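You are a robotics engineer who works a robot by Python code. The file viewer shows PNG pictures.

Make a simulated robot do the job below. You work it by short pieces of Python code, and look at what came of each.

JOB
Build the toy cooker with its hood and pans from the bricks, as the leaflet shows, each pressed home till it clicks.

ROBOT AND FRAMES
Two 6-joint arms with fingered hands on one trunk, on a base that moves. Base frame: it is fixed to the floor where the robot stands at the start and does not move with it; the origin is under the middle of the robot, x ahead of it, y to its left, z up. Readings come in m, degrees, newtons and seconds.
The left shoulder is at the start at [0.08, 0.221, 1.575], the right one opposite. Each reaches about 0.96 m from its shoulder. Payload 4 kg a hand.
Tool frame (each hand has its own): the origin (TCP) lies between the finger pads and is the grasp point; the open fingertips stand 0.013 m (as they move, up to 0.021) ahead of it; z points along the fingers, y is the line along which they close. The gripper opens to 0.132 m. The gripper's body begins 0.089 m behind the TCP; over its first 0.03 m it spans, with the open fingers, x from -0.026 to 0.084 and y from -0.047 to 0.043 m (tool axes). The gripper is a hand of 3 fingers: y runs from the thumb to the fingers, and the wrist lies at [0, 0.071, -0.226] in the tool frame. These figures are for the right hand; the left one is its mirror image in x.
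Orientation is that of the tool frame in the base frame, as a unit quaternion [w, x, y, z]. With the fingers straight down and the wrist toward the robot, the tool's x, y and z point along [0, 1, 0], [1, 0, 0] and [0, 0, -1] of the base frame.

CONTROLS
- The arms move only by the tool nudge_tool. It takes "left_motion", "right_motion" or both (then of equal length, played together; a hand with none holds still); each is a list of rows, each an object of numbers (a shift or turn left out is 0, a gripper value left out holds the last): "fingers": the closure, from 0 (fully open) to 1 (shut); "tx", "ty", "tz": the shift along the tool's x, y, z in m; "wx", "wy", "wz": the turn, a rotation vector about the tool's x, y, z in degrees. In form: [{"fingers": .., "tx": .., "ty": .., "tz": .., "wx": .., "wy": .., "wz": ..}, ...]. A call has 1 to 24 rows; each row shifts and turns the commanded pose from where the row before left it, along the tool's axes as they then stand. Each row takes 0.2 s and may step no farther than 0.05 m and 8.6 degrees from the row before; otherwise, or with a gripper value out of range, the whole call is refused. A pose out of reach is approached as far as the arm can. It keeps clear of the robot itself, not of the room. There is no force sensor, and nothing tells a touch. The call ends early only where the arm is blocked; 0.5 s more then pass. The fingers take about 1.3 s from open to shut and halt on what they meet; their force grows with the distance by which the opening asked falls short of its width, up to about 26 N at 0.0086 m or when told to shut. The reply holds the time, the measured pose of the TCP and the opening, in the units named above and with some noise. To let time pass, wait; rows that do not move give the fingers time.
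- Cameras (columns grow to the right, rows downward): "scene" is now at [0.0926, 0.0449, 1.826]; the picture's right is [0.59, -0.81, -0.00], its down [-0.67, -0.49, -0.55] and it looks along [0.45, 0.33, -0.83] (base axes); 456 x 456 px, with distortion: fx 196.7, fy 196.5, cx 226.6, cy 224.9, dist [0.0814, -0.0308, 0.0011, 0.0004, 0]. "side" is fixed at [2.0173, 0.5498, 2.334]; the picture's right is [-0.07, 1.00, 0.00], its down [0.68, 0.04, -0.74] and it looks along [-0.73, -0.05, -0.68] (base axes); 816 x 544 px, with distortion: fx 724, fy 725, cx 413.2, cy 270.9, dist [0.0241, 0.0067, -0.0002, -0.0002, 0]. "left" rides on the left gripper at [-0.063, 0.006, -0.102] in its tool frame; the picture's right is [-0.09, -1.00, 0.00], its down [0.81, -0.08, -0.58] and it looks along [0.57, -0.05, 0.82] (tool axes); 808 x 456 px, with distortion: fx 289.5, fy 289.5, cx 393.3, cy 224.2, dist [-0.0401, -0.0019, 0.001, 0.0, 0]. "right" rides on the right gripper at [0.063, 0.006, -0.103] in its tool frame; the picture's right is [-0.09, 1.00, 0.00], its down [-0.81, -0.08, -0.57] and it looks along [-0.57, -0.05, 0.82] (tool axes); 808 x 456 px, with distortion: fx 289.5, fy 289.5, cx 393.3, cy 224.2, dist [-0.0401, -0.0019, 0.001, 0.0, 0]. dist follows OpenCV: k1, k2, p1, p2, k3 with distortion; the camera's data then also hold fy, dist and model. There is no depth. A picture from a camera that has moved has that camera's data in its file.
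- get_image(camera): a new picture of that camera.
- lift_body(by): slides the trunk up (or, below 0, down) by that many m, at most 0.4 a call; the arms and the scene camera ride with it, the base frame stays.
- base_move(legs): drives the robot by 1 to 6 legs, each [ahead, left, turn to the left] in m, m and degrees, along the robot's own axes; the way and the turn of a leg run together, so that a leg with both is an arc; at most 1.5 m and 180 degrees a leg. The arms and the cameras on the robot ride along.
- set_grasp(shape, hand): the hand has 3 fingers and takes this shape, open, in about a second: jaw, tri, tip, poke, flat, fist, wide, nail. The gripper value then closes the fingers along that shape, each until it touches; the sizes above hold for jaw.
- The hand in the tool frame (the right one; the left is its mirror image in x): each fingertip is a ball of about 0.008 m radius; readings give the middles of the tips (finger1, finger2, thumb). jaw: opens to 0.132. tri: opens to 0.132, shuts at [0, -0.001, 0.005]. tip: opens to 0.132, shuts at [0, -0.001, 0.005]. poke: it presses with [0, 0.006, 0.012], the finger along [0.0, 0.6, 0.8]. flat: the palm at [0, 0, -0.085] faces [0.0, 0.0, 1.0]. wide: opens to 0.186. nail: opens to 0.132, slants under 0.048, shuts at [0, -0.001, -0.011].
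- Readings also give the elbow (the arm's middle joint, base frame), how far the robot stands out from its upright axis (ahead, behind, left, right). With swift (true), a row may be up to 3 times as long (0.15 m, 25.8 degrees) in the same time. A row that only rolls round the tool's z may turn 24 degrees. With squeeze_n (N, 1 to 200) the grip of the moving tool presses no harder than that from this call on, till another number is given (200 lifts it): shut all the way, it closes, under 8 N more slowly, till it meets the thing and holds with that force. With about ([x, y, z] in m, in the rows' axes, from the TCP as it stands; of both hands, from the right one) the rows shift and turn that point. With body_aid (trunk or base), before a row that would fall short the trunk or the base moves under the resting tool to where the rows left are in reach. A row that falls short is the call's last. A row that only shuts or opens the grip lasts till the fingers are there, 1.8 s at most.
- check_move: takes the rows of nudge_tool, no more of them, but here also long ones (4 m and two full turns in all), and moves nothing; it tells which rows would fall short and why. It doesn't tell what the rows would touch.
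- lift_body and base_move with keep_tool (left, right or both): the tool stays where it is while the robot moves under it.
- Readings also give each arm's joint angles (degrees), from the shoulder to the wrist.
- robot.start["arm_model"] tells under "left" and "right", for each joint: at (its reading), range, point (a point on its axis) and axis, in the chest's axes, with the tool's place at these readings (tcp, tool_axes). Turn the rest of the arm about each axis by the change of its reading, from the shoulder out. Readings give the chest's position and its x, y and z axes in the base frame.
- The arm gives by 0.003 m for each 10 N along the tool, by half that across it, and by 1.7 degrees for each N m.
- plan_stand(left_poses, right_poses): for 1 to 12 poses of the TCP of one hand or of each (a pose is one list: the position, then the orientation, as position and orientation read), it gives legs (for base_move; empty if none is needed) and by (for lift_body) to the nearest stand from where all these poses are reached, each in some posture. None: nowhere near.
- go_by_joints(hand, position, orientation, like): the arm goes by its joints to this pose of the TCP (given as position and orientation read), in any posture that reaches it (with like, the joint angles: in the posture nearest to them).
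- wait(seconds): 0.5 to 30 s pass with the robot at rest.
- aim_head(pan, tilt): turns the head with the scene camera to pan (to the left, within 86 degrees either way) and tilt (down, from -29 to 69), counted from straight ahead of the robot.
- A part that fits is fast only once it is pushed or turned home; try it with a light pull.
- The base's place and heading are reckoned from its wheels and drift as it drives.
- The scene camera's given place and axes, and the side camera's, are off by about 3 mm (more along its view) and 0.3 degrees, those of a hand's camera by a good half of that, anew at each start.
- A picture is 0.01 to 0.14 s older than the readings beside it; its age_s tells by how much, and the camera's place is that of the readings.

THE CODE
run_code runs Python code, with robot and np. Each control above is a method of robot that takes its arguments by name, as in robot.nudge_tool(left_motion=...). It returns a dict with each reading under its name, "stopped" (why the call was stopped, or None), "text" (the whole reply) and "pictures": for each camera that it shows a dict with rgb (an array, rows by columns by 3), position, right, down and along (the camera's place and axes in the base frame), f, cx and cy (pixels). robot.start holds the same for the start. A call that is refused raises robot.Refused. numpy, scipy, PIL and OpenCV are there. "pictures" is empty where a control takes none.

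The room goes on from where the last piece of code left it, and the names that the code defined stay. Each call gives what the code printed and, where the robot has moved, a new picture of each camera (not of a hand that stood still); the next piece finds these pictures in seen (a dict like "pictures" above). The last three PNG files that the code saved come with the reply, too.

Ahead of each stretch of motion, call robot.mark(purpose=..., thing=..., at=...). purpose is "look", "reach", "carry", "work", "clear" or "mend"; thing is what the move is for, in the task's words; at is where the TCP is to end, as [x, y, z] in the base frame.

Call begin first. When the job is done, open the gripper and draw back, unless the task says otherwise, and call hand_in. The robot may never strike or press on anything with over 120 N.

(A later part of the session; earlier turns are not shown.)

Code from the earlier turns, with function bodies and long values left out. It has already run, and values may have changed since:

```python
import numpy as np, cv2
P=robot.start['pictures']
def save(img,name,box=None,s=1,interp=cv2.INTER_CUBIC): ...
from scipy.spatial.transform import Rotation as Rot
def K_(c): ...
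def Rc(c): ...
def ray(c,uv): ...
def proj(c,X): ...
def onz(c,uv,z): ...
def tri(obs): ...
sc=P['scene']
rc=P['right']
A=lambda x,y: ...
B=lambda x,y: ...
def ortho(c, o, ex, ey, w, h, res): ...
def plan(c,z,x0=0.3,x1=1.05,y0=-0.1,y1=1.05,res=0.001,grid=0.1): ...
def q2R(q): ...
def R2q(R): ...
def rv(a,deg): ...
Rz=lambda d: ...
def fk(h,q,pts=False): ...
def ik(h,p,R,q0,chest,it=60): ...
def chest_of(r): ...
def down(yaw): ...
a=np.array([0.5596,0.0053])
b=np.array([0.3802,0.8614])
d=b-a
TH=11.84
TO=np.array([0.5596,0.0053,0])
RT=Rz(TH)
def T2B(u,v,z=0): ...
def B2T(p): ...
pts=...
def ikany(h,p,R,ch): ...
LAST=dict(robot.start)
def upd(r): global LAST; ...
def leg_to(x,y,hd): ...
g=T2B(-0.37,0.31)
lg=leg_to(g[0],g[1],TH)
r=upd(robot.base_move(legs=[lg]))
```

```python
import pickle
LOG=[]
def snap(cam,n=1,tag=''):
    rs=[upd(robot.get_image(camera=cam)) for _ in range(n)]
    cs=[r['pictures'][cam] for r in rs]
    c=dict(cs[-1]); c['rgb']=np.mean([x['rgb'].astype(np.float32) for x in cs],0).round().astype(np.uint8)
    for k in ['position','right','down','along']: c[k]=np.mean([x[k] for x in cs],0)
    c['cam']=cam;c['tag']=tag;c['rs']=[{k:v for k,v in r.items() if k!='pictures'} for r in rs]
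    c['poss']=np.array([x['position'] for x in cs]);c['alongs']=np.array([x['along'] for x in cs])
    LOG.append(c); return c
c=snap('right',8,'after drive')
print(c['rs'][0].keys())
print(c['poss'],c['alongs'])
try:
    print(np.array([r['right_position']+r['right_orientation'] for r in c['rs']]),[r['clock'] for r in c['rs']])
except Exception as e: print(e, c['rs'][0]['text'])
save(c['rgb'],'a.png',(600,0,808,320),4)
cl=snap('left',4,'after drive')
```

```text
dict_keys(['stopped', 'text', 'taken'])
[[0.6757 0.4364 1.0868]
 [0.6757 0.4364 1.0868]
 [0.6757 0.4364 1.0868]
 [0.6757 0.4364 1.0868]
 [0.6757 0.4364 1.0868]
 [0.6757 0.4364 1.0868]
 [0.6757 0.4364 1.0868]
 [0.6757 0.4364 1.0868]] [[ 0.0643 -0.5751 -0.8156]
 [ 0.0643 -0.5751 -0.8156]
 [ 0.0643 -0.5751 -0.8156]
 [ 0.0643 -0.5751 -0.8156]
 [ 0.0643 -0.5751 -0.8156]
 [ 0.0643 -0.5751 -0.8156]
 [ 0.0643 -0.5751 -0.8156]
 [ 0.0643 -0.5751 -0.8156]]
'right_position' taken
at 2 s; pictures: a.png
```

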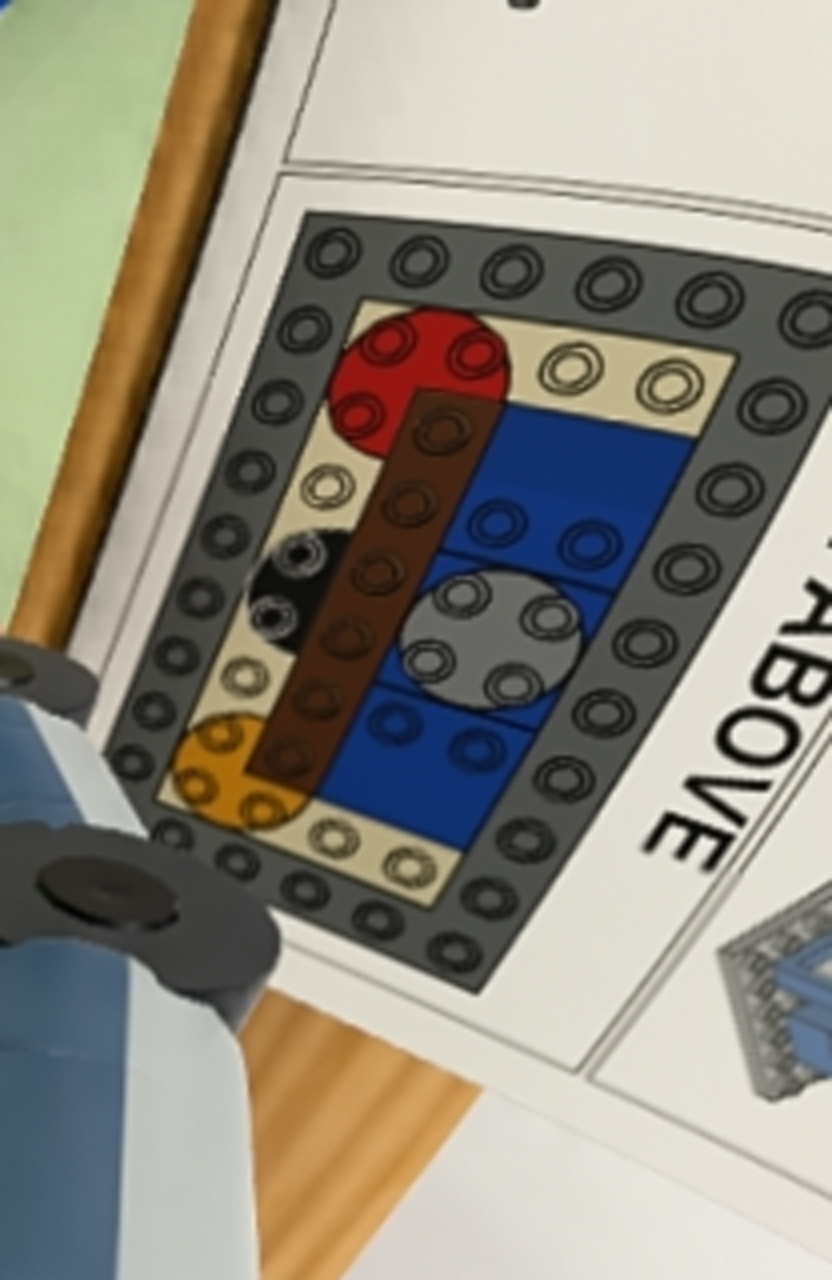

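```python
CAMT={}
for h in ['left','right']:
    c0=robot.start['pictures'][h]; R=q2R(robot.start[h+'_orientation']); p=np.array(robot.start[h+'_position'])
    CAMT[h]=(R.T@(c0['position']-p),R.T@Rc(c0)); print(h,CAMT[h])
    c1=seen[h] if h in seen else None
eu=RT[:,0];ev=RT[:,1];ez=np.array([0,0,1.])
# leaflet plane from the corner seen by hand and scene cameras
print(tri([(c,(600+ (306+.5)/4-.5,(212+.5)/4-.5)),(sc,A(633,437))]))
TL=np.array([0.9242,0.7683,1.1503]);TR=np.array([1.0123,0.3612,1.1498])
BR=onz(sc,A(742,491),0.893)[0];BL=onz(sc,A(380,373),0.893)[0];print(BR,BL,np.linalg.norm(TR-BR),np.linalg.norm(TL-BL))
Lup=((TL-BL)+(TR-BR))/2;Lup-=ev*(Lup@ev);Lup/=np.linalg.norm(Lup);Lr=-ev;Ln=np.cross(Lr,Lup);LC=(TL+TR+BL+BR)/4;print(Lup,Ln,LC)
def campose2tool(h,pc,Rcam):
    R=Rcam@CAMT[h][1].T; return pc-R@CAMT[h][0],R
def lookpose(h,pc,target,roll):
    a=target-pc;a/=np.linalg.norm(a); d=Lr-a*(a@Lr);d/=np.linalg.norm(d); d=rv(a,roll)@d; r=np.cross(d,a)
    return campose2tool(h,pc,np.array([r,d,a]).T)
ch=chest_of(LAST); Rn=q2R(LAST['right_orientation'])
for s in [0.1,0.0,-0.06,-0.12]:
  for d in [0.2,0.16]:
    for roll in [-60,-30,0,30,60]:
        pc=LC+Ln*d+Lr*s
        p,R=lookpose('right',pc,LC+Lr*s,roll)
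        q,e=ik('right',p,R,LAST['right_joint angles'],ch)
        print(s,d,roll,p.round(3),q.round(0),round(e,3),round(np.degrees(Rot.from_matrix(R@Rn.T).magnitude())))
```

```text
left (array([-0.0633,  0.0067, -0.101 ]), array([[-0.0905,  0.8145,  0.5731],
       [-0.9959, -0.0736, -0.0527],
       [-0.0008, -0.5755,  0.8178]]))
right (array([ 0.0625,  0.0053, -0.1017]), array([[-0.0918, -0.8156, -0.5713],
       [ 0.9958, -0.0758, -0.0519],
       [-0.001 , -0.5737,  0.8191]]))
(array([0.8272, 0.4457, 0.9252]), [0.0074, 0.0074])
[0.8664 0.3316 0.893 ] [0.7778 0.7412 0.893 ] 0.29683664049413755 0.2972517253637494
[0.4904 0.1028 0.8654] [-0.847  -0.1776  0.5011] [0.8952 0.5506 1.0215]
0.1 0.2 -60 [0.844 0.441 1.057] [-25.  44.   0.  42. -26. -83. -39.] 0.0 80
0.1 0.2 -30 [0.845 0.444 1.059] [-20.  36.   0.  55.  -3. -80. -29.] 0.0 70
0.1 0.2 0 [0.846 0.445 1.062] [-15.  29.   0.  60.  20. -68. -19.] 0.0 70
0.1 0.2 30 [0.848 0.444 1.065] [-14.  24.   0.  58.  44. -51. -16.] 0.0 81
0.1 0.2 60 [0.85  0.442 1.067] [-17.  22.   0.  50.  84. -33. -31.] 0.0 99
0.1 0.16 -60 [0.878 0.449 1.037] [-24.  51.   0.  28. -26. -75. -37.] 0.013 80
0.1 0.16 -30 [0.878 0.451 1.039] [-19.  47.   0.  32.  -3. -67. -29.] 0.0 70
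0.1 0.16 0 [0.88  0.452 1.042] [-15.  38.   0.  40.  22. -59. -24.] 0.0 70
0.1 0.16 30 [0.882 0.452 1.045] [-13.  33.   0.  38.  52. -45. -27.] 0.0 81
0.1 0.16 60 [0.884 0.449 1.047] [-16.  38.   0.  18. 107. -36. -59.] 0.0 99
0.0 0.2 -60 [0.823 0.539 1.057] [-33.  61.   0.  10. -26. -72. -25.] 0.026 80
0.0 0.2 -30 [0.824 0.542 1.059] [-28.  48.   0.  34.  -5. -71. -19.] 0.0 70
0.0 0.2 0 [0.826 0.543 1.062] [-25.  37.   0.  46.  17. -60. -11.] 0.0 70
0.0 0.2 30 [0.827 0.542 1.065] [-24.  31.   0.  46.  42. -40. -11.] 0.0 81
0.0 0.2 60 [0.829 0.54  1.067] [-28.  33.   0.  32. 103. -24. -47.] 0.0 99
0.0 0.16 -60 [0.857 0.546 1.037] [-31.  65.   0.   2. -26. -67. -25.] 0.056 80
0.0 0.16 -30 [0.858 0.549 1.039] [-27.  50.   0.  27.  -4. -66. -21.] 0.024 70
0.0 0.16 0 [0.859 0.55  1.042] [-24.  51.   0.  16.  21. -45. -19.] 0.009 70
0.0 0.16 30 [0.861 0.549 1.045] [-23.  45.   0.  18.  57. -32. -29.] 0.009 81
0.0 0.16 60 [0.863 0.547 1.047] [-26.  36.   0.  26. 110. -22. -55.] 0.036 99
-0.06 0.2 -60 [0.811 0.598 1.057] [-37.  66.   0.   2. -25. -70. -21.] 0.052 80
-0.06 0.2 -30 [0.812 0.601 1.059] [-33.  64.   0.   2.  -6. -55. -13.] 0.017 70
-0.06 0.2 0 [0.813 0.602 1.062] [-30.  46.   0.  29.  16. -51.  -8.] 0.0 70
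-0.06 0.2 30 [0.815 0.601 1.065] [-30.  40.   0.  30.  45. -32. -12.] 0.0 81
-0.06 0.2 60 [0.817 0.599 1.067] [-33.  46.   0.   8. 136. -24. -80.] 0.023 99
-0.06 0.16 -60 [0.845 0.605 1.037] [-35.  65.   0.   2. -25. -69. -23.] 0.085 80
-0.06 0.16 -30 [0.846 0.608 1.039] [-31.  54.   0.  22.  -5. -65. -16.] 0.052 70
-0.06 0.16 0 [0.847 0.609 1.042] [-28.  56.   0.   8.  18. -40. -13.] 0.036 70
-0.06 0.16 30 [0.849 0.608 1.045] [-28.  53.   0.   2.  59. -21. -30.] 0.042 81
-0.06 0.16 60 [0.851 0.606 1.047] [-31.  45.   0.  11. 134. -20. -78.] 0.063 99
-0.12 0.2 -60 [0.799 0.657 1.057] [-41.  67.   0.   2. -24. -72. -18.] 0.086 80
-0.12 0.2 -30 [0.799 0.659 1.059] [-37.  55.   0.  22.  -6. -67. -10.] 0.048 70
-0.12 0.2 0 [0.801 0.661 1.062] [-35.  51.   0.  22.  13. -47.  -2.] 0.024 70
-0.12 0.2 30 [0.803 0.66  1.065] [-35.  52.   0.   8.  50. -20. -16.] 0.032 81
-0.12 0.2 60 [0.805 0.657 1.067] [-38.  39.   0.  25. 141. -10. -81.] 0.063 99
-0.12 0.16 -60 [0.832 0.664 1.037] [-39.  66.   0.   2. -23. -70. -20.] 0.118 80
-0.12 0.16 -30 [0.833 0.667 1.039] [-35.  63.   0.   4.  -6. -56. -11.] 0.082 70
-0.12 0.16 0 [0.835 0.668 1.042] [-33.  60.   0.   2.  15. -37.  -6.] 0.059 70
-0.12 0.16 30 [0.837 0.667 1.045] [-33.  41.   0.  31.  30. -31.   4.] 0.062 81
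-0.12 0.16 60 [0.838 0.665 1.047] [-36.  48.   0.  10. 139. -16. -81.] 0.083 99
at 2 s; pictures: none, as the robot has not moved
```

```python
CMD={h:(np.array(LAST[h+'_position']),q2R(LAST[h+'_orientation'])) for h in ['left','right']}
FING={'left':0.0,'right':0.0}
def meas(h): return np.array(LAST[h+'_position']),q2R(LAST[h+'_orientation'])
def slerp(Ra,Rb,t): return Ra@Rot.from_rotvec(Rot.from_matrix(Ra.T@Rb).as_rotvec()*t).as_matrix()
def ang(Ra,Rb): return np.degrees(Rot.from_matrix(Ra.T@Rb).magnitude())
def dense(wps,blend=0.03):
    # wps: list of (p,R); rounded corners
    out=[wps[0]]
    n=len(wps)
    def mix(a,b,t): return (a[0]+(b[0]-a[0])*t,slerp(a[1],b[1],t))
    def size(a,b): return max(np.linalg.norm(a[0]-b[0]),ang(a[1],b[1])*0.002,1e-9)
    cur=wps[0]
    for i in range(1,n):
        if i<n-1:
            bl=blend[i-1] if isinstance(blend,(list,tuple)) else blend
            ta=min(0.5 if i>1 else 0.9,bl/size(wps[i-1],wps[i]));tb=min(0.5 if i<n-2 else 0.9,bl/size(wps[i],wps[i+1]))
            a=mix(wps[i],wps[i-1],ta);b=mix(wps[i],wps[i+1],tb)
            out+=[mix(cur,a,t) for t in np.linspace(0,1,21)[1:]]
            out+=[mix(mix(a,wps[i],t),mix(wps[i],b,t),t) for t in np.linspace(0,1,13)[1:]]
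            cur=b
        else: out+=[mix(cur,wps[i],t) for t in np.linspace(0,1,21)[1:]]
    return out
def resample(D,v=0.045,w=8.2,N=None,ease=True):
    s=np.r_[0,np.cumsum([max(np.linalg.norm(a[0]-b[0])/v,ang(a[1],b[1])/w,1e-9) for a,b in zip(D[:-1],D[1:])])]
    S=s[-1]
    def prof(n):
        k=np.ones(n)
        if ease and n>=3: k[0]=0.6;k[-1]=0.45
        return k
    n=1
    while prof(n).sum()<S: n+=1
    if N is not None: n=max(n,N)
    k=prof(n);ss=np.cumsum(k)/k.sum()*S
    out=[]
    for x in ss:
        i=min(max(np.searchsorted(s,x)-1,0),len(D)-2);t=np.clip((x-s[i])/(s[i+1]-s[i]),0,1)
        out.append((D[i][0]+(D[i+1][0]-D[i][0])*t,slerp(D[i][1],D[i+1][1],t)))
    out[-1]=D[-1]
    return out
def torows(start,poses,fs=None):
    rows=[];p,R=start
    for i,(p2,R2) in enumerate(poses):
        t=R.T@(p2-p);wv=np.degrees(Rot.from_matrix(R.T@R2).as_rotvec())
        row=dict(tx=float(t[0]),ty=float(t[1]),tz=float(t[2]),wx=float(wv[0]),wy=float(wv[1]),wz=float(wv[2]))
        if fs is not None and fs[i] is not None: row['fingers']=float(fs[i])
        rows.append(row);p,R=p2,R2
    return rows
def ikpath(h,poses,ch=None,q=None):
    ch=ch or chest_of(LAST);q=LAST[h+'_joint angles'] if q is None else q;Q=[];E=[]
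    for p,R in poses:
        q,e=ik(h,p,R,q,ch);Q.append(q);E.append(e)
    return np.array(Q),np.array(E)
def plan_move(h,wps,blend=0.03,v=0.045,w=8.2,N=None,start=None):
    return resample(dense([start or CMD[h]]+[(np.array(p,float),R) for p,R in wps],blend),v,w,N)
def report(h):
    p,R=meas(h); e=np.degrees(Rot.from_matrix(R@CMD[h][1].T).as_rotvec())
    print(h,'t=%.1f'%LAST['clock'],'pos',p,'err mm',((p-CMD[h][0])*1000).round(1),'rot err',e.round(2),'grip',LAST[h+'_grip_width'],'q',LAST[h+'_joint angles'],'chest z',LAST['chest position'][2],'stopped',LAST['stopped'])
def run(h,poses,fs=None,quiet=False,**kw):
    for i in range(0,len(poses),24):
        pp=poses[i:i+24];ff=None if fs is None else fs[i:i+24]
        r=upd(robot.nudge_tool(**{h+'_motion':torows(CMD[h],pp,ff)},**kw))
        CMD[h]=pp[-1]
        if ff is not None:
            for f in ff:
                if f is not None: FING[h]=f
        if r['stopped']:
            print('STOPPED',r['text']); break
    if not quiet: report(h)
    return r
p,R=lookpose('right',LC+Ln*0.2+Lr*0.03,LC+Lr*0.03,-5)
poses=plan_move('right',[(p,R)])
Q,E=ikpath('right',poses);print(Q.round(0),E.round(4))
# clearance of finger tips to the leaflet plane
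for pp,RR in poses:
    print([round(float((pp+RR@np.array(t)-LC)@Ln),3) for t in [(0.012,0.082,0.013),(-0.012,0.082,0.013),(0,-0.084,0.013),(0,0.071,-0.226)]],end=' ')
print(robot.check_move(right_motion=torows(CMD['right'],poses))['text'])
```

```text
[[ -23.   41.    0.   39.   15. -113.   23.]
 [ -24.   39.    0.   45.   13. -111.   19.]
 [ -24.   37.    0.   50.   12. -108.   15.]
 [ -24.   35.    0.   54.   11. -103.   11.]
 [ -24.   34.    0.   56.   10.  -98.    7.]
 [ -24.   34.    0.   57.   10.  -92.    3.]
 [ -24.   33.    0.   57.   10.  -85.   -1.]
 [ -23.   34.    0.   56.   11.  -78.   -6.]
 [ -23.   34.    0.   53.   13.  -69.  -12.]
 [ -23.   35.    0.   50.   14.  -65.  -15.]] [0. 0. 0. 0. 0. 0. 0. 0. 0. 0.]
[0.111, 0.11, 0.248, 0.252] [0.104, 0.101, 0.229, 0.264] [0.099, 0.094, 0.208, 0.274] [0.094, 0.088, 0.187, 0.282] [0.09, 0.083, 0.165, 0.287] [0.088, 0.078, 0.143, 0.289] [0.085, 0.074, 0.121, 0.288] [0.083, 0.071, 0.098, 0.283] [0.082, 0.069, 0.076, 0.274] [0.081, 0.067, 0.066, 0.27] every row is in reach
right fingertips at the last pose, as now bent (base frame): [[0.853, 0.539, 1.128], [0.871, 0.523, 1.125], [0.801, 0.494, 0.996]]
at 2 s; pictures: scene, side
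```

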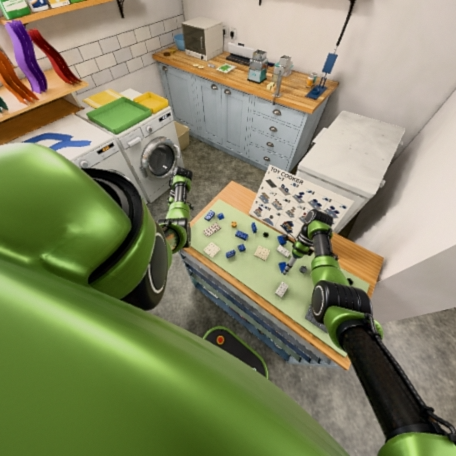

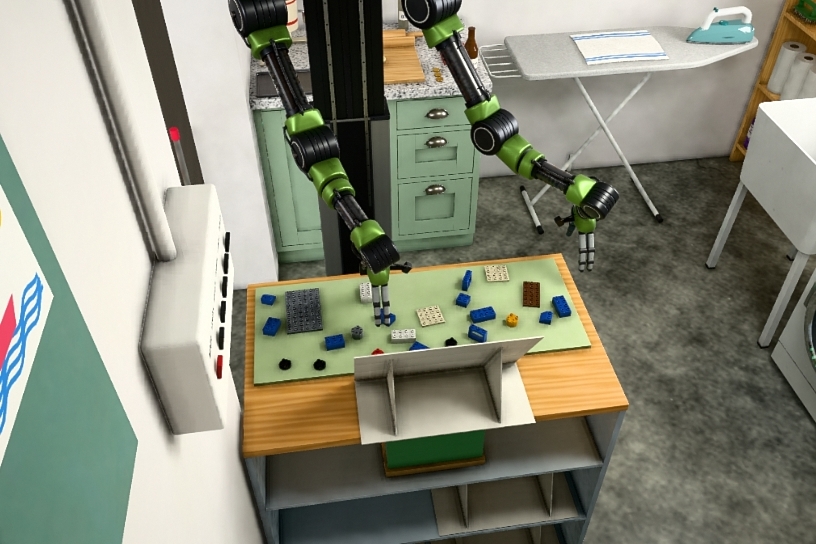

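```python
robot.mark(purpose='look',thing='the leaflet',at=[float(x) for x in p])
run('right',poses[:7]); L1=snap('right',4,'leaf1')
run('right',poses[7:]); L2=snap('right',4,'leaf2')
def leaf(c,res=0.0003,box=(-0.22,0.22,0.16,-0.16)):
    return ortho(c,LC+Lr*box[0]+Lup*box[2],Lr,-Lup,box[1]-box[0],box[2]-box[3],res)
save(leaf(L1),'a.png');save(leaf(L2),'b.png')
```

```text
right t=5.0 pos [0.7897 0.4725 1.0414] err mm [-1.5 -3.3  0.2] rot err [ 0.29 -0.06 -0.12] grip 0.132 q [-23.8, 32.0, 0.0, 59.7, 10.3, -86.4, -1.1] chest z 1.5733 stopped None
right t=6.1 pos [0.8299 0.5097 1.063 ] err mm [-1.5 -4.   1.3] rot err [0.35 0.11 0.07] grip 0.132 q [-22.4, 33.5, 0.0, 53.7, 14.1, -66.9, -14.7] chest z 1.5733 stopped None
at 6 s; pictures: scene, right, side, a.png, b.png
```

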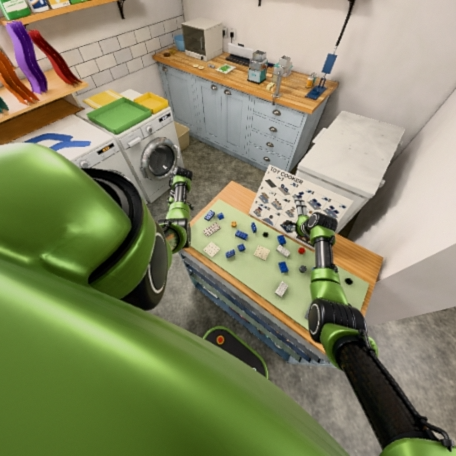

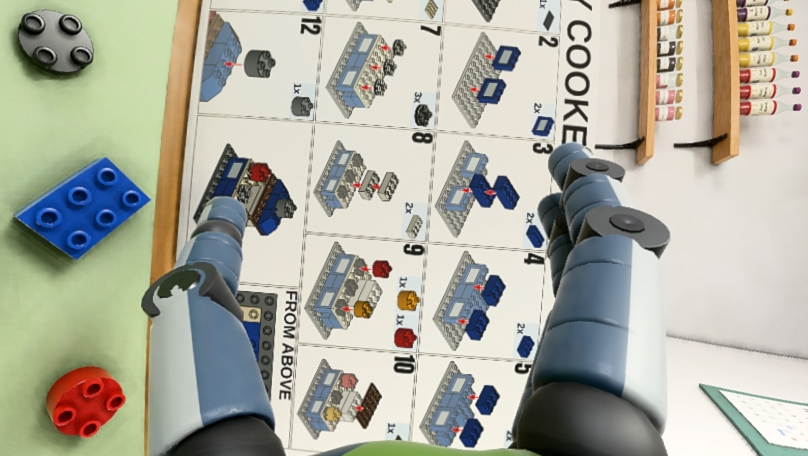

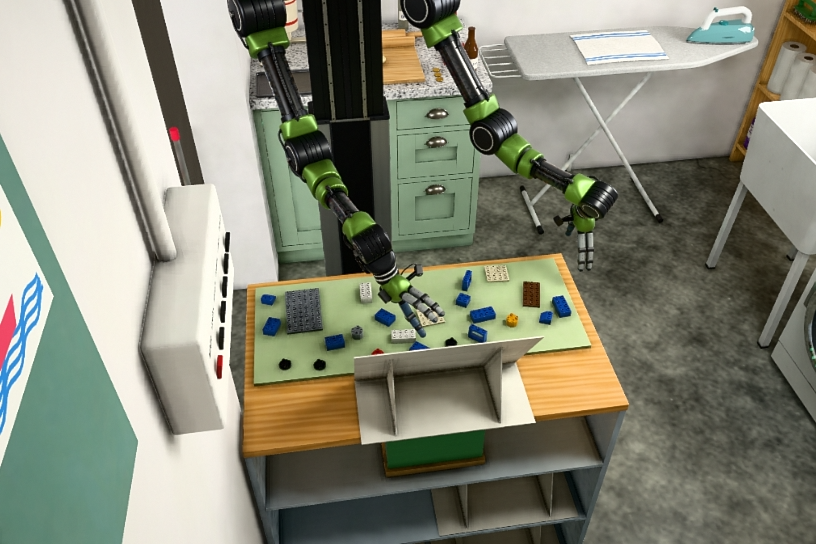

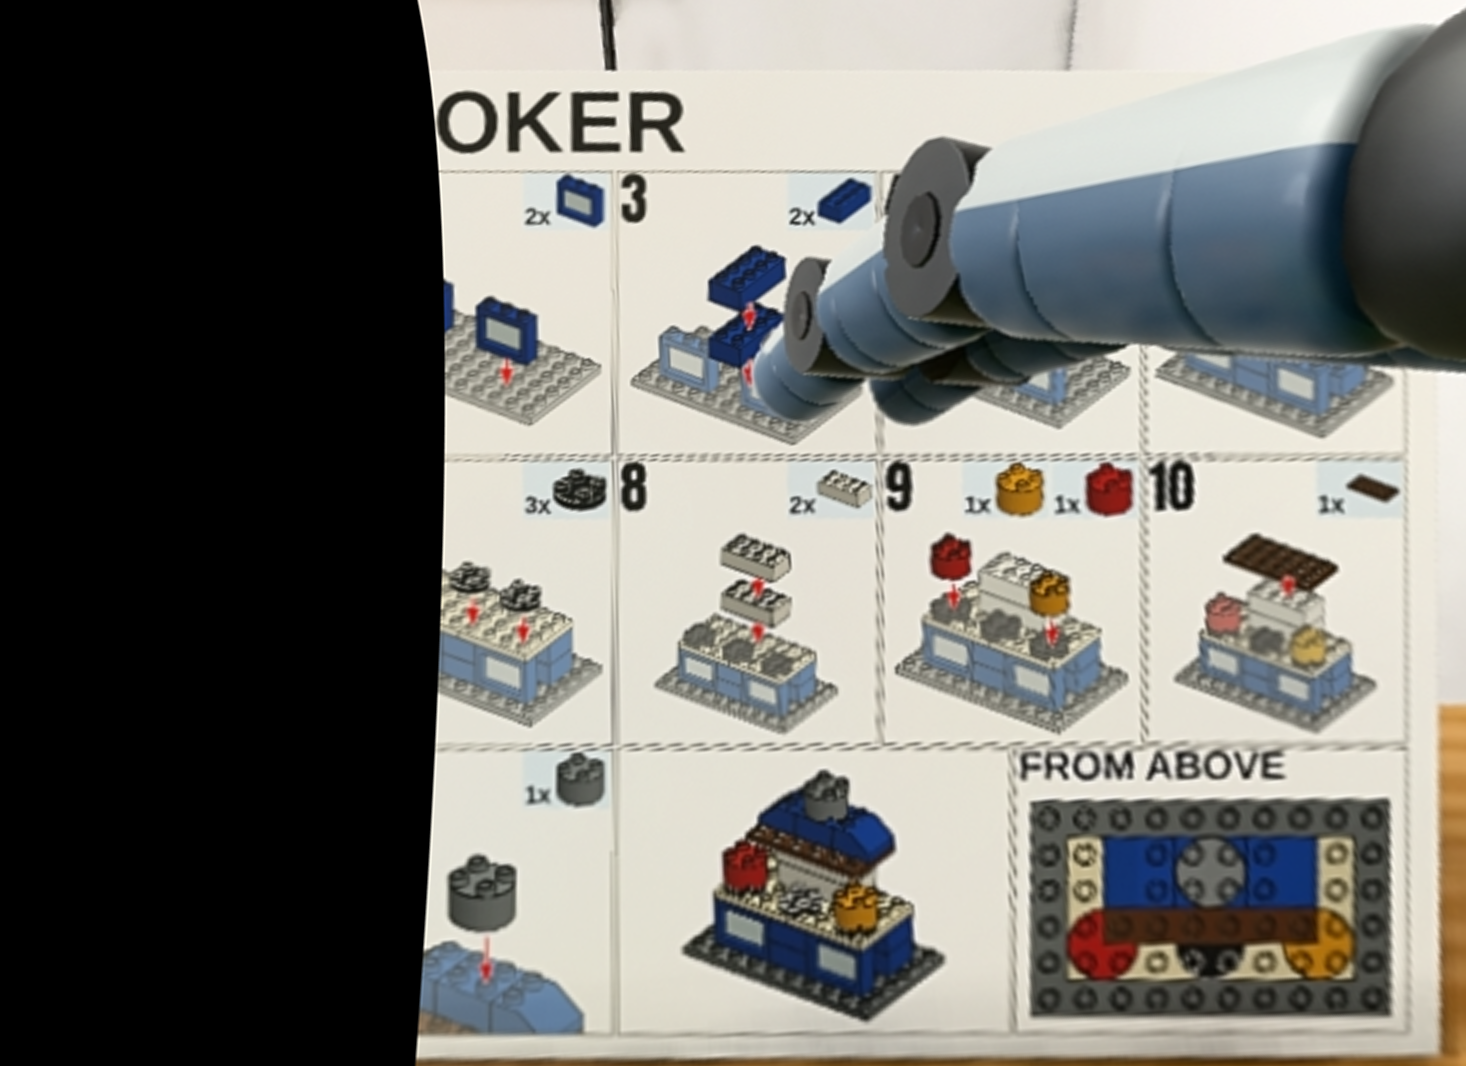

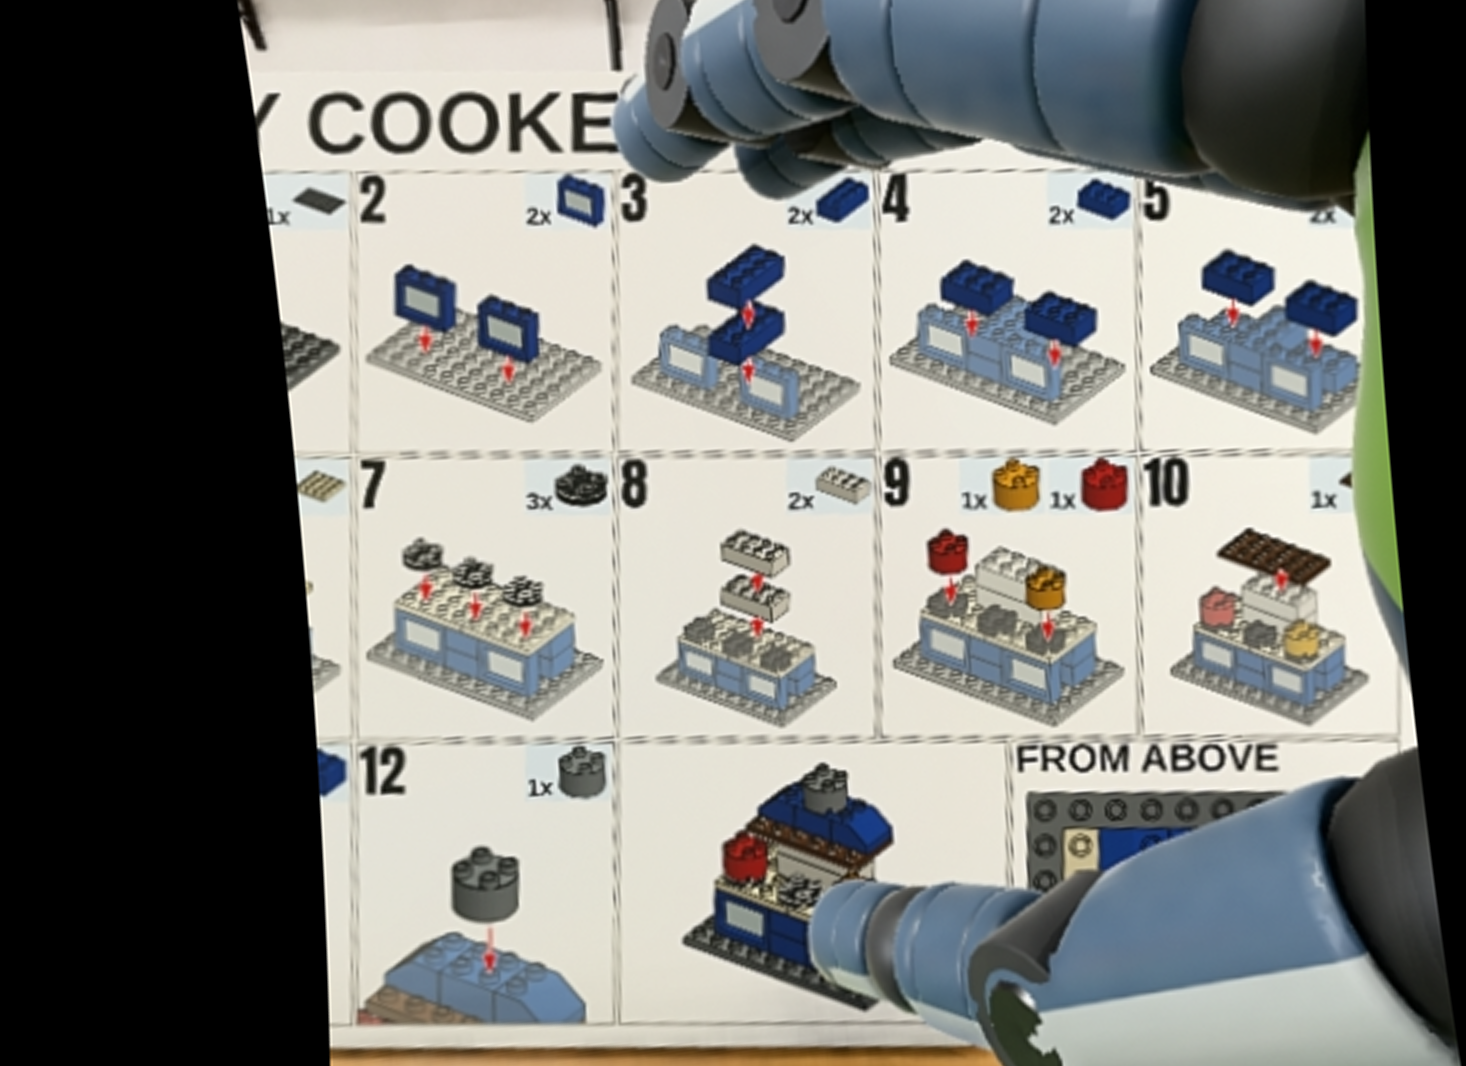

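```python
def leaf(c,res=0.0003,box=(-0.22,0.22,0.16,-0.16)):
    w,h=box[1]-box[0],box[2]-box[3]
    i,j=np.meshgrid(np.arange(int(w/res)),np.arange(int(h/res)))
    X=LC+Lr*box[0]+Lup*box[2]+i.reshape(-1,1)*res*Lr-j.reshape(-1,1)*res*Lup
    uv=proj(c,X).astype(np.float32).reshape(i.shape+(2,))
    return cv2.remap(c['rgb'],uv[...,0],uv[...,1],cv2.INTER_LANCZOS4)
save(leaf(L2,0.0001,(-0.115,0.045,0.11,0.022)),'a.png')
save(leaf(L2,0.0001,(0.04,0.2,0.11,0.022)),'b.png')
save(leaf(L2,0.0001,(-0.115,0.045,0.024,-0.064)),'c.png')
```

```text
at 6 s; pictures: a.png, b.png, c.png
```

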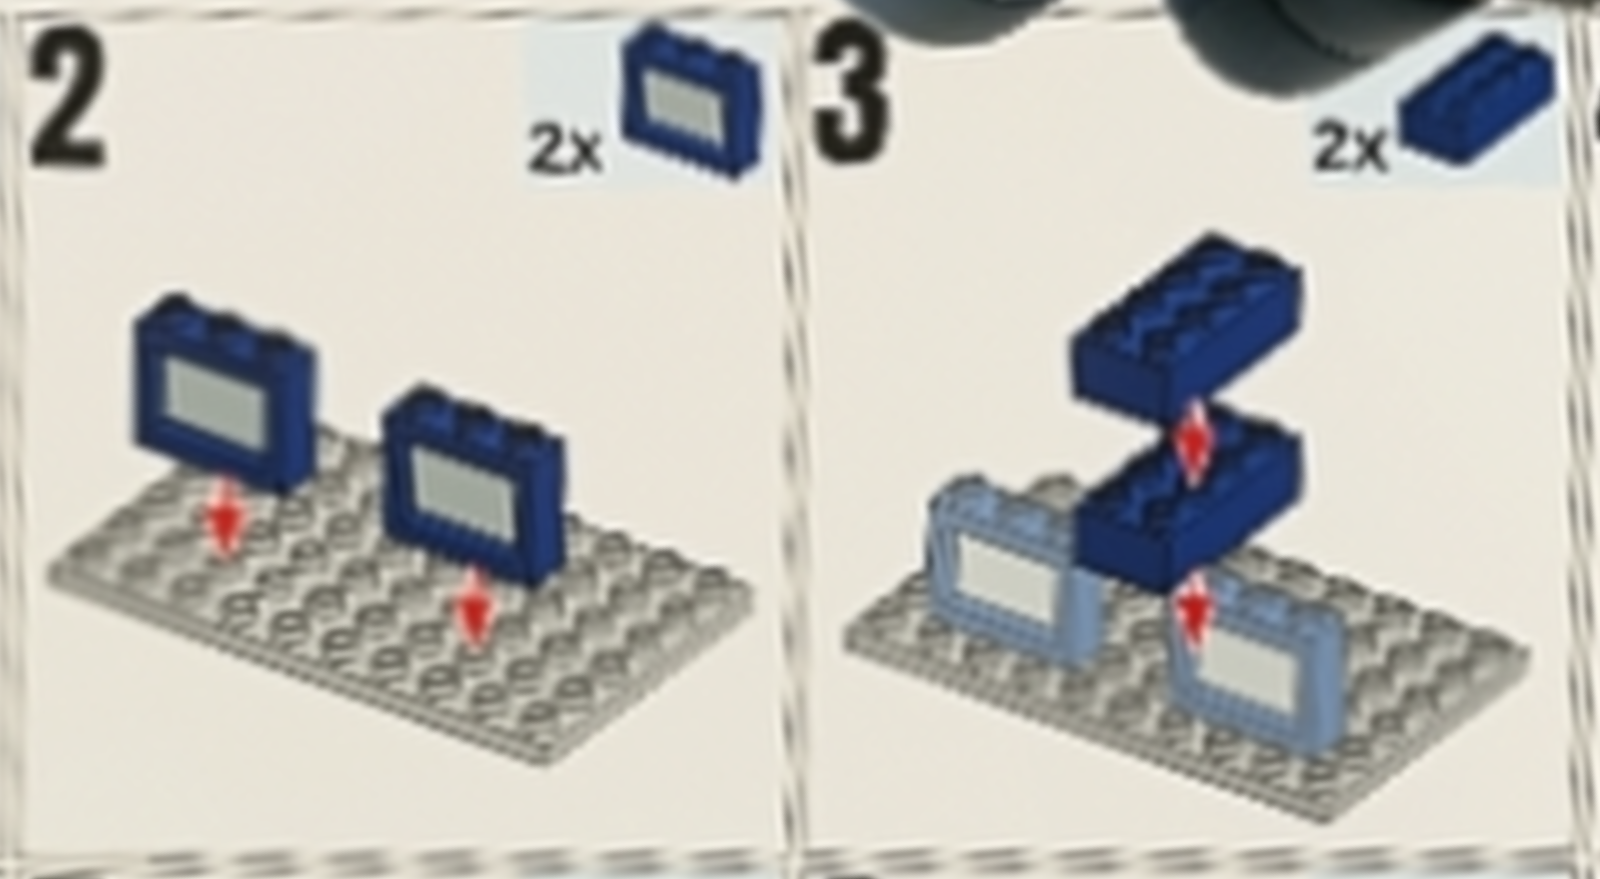

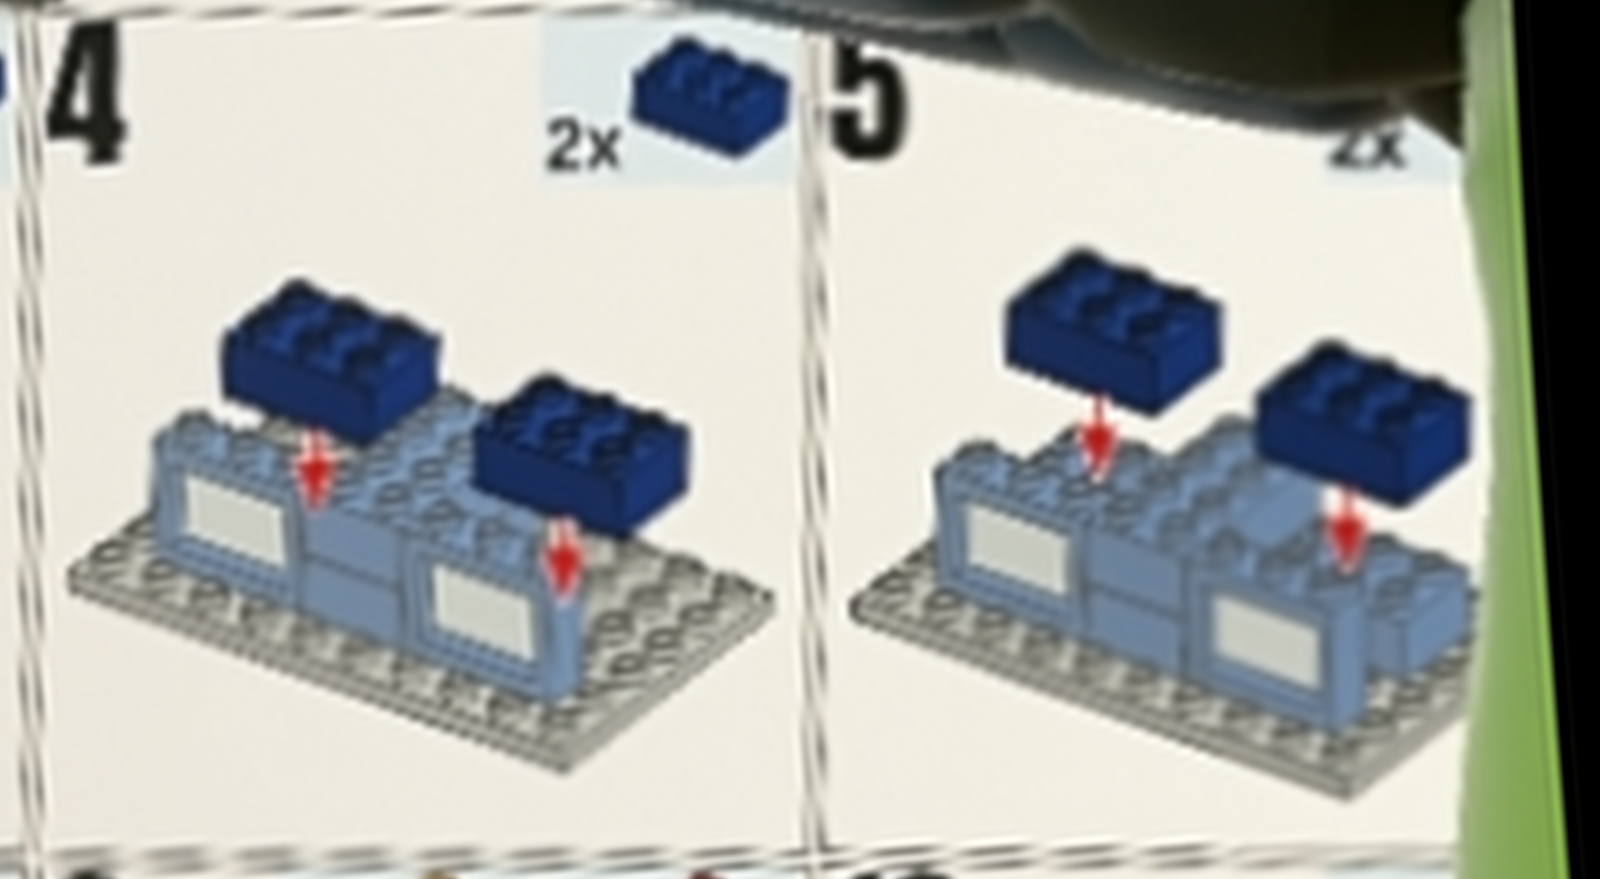

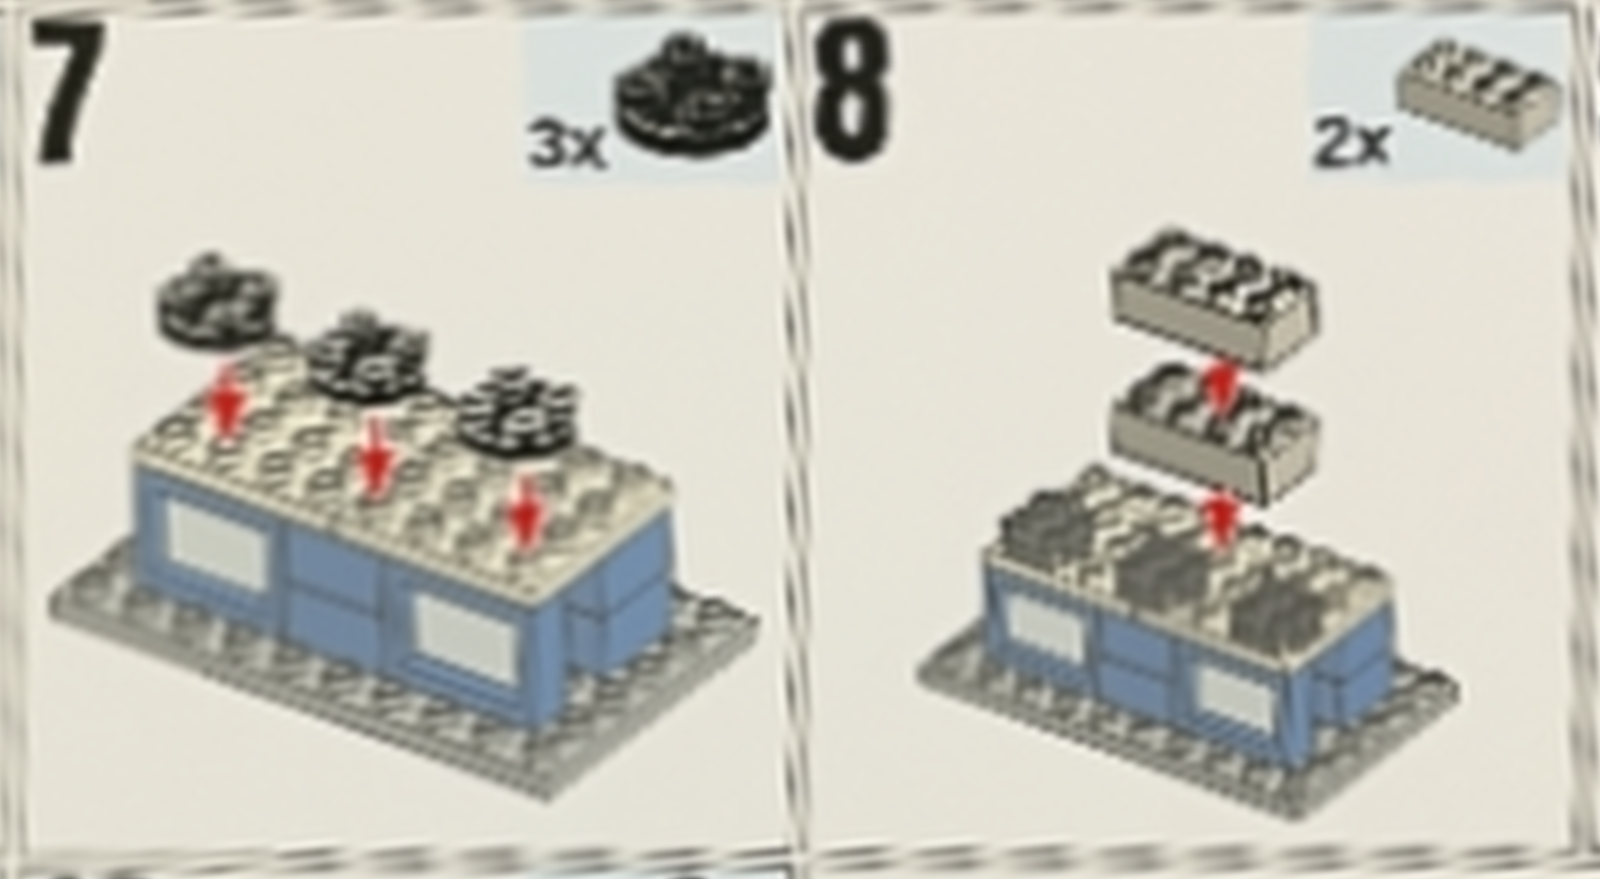

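```python
save(np.concatenate([leaf(L1,0.0001,(0.04,0.2,0.024,-0.064)),leaf(L1,0.0001,(-0.02,0.14,-0.062,-0.15))],0),'a.png')
save(L2['rgb'],'b.png',(0,0,200,456),4,cv2.INTER_LANCZOS4)
save(L1['rgb'],'c.png',None,2,cv2.INTER_LANCZOS4)
```

```text
at 6 s; pictures: a.png, b.png, c.png
```

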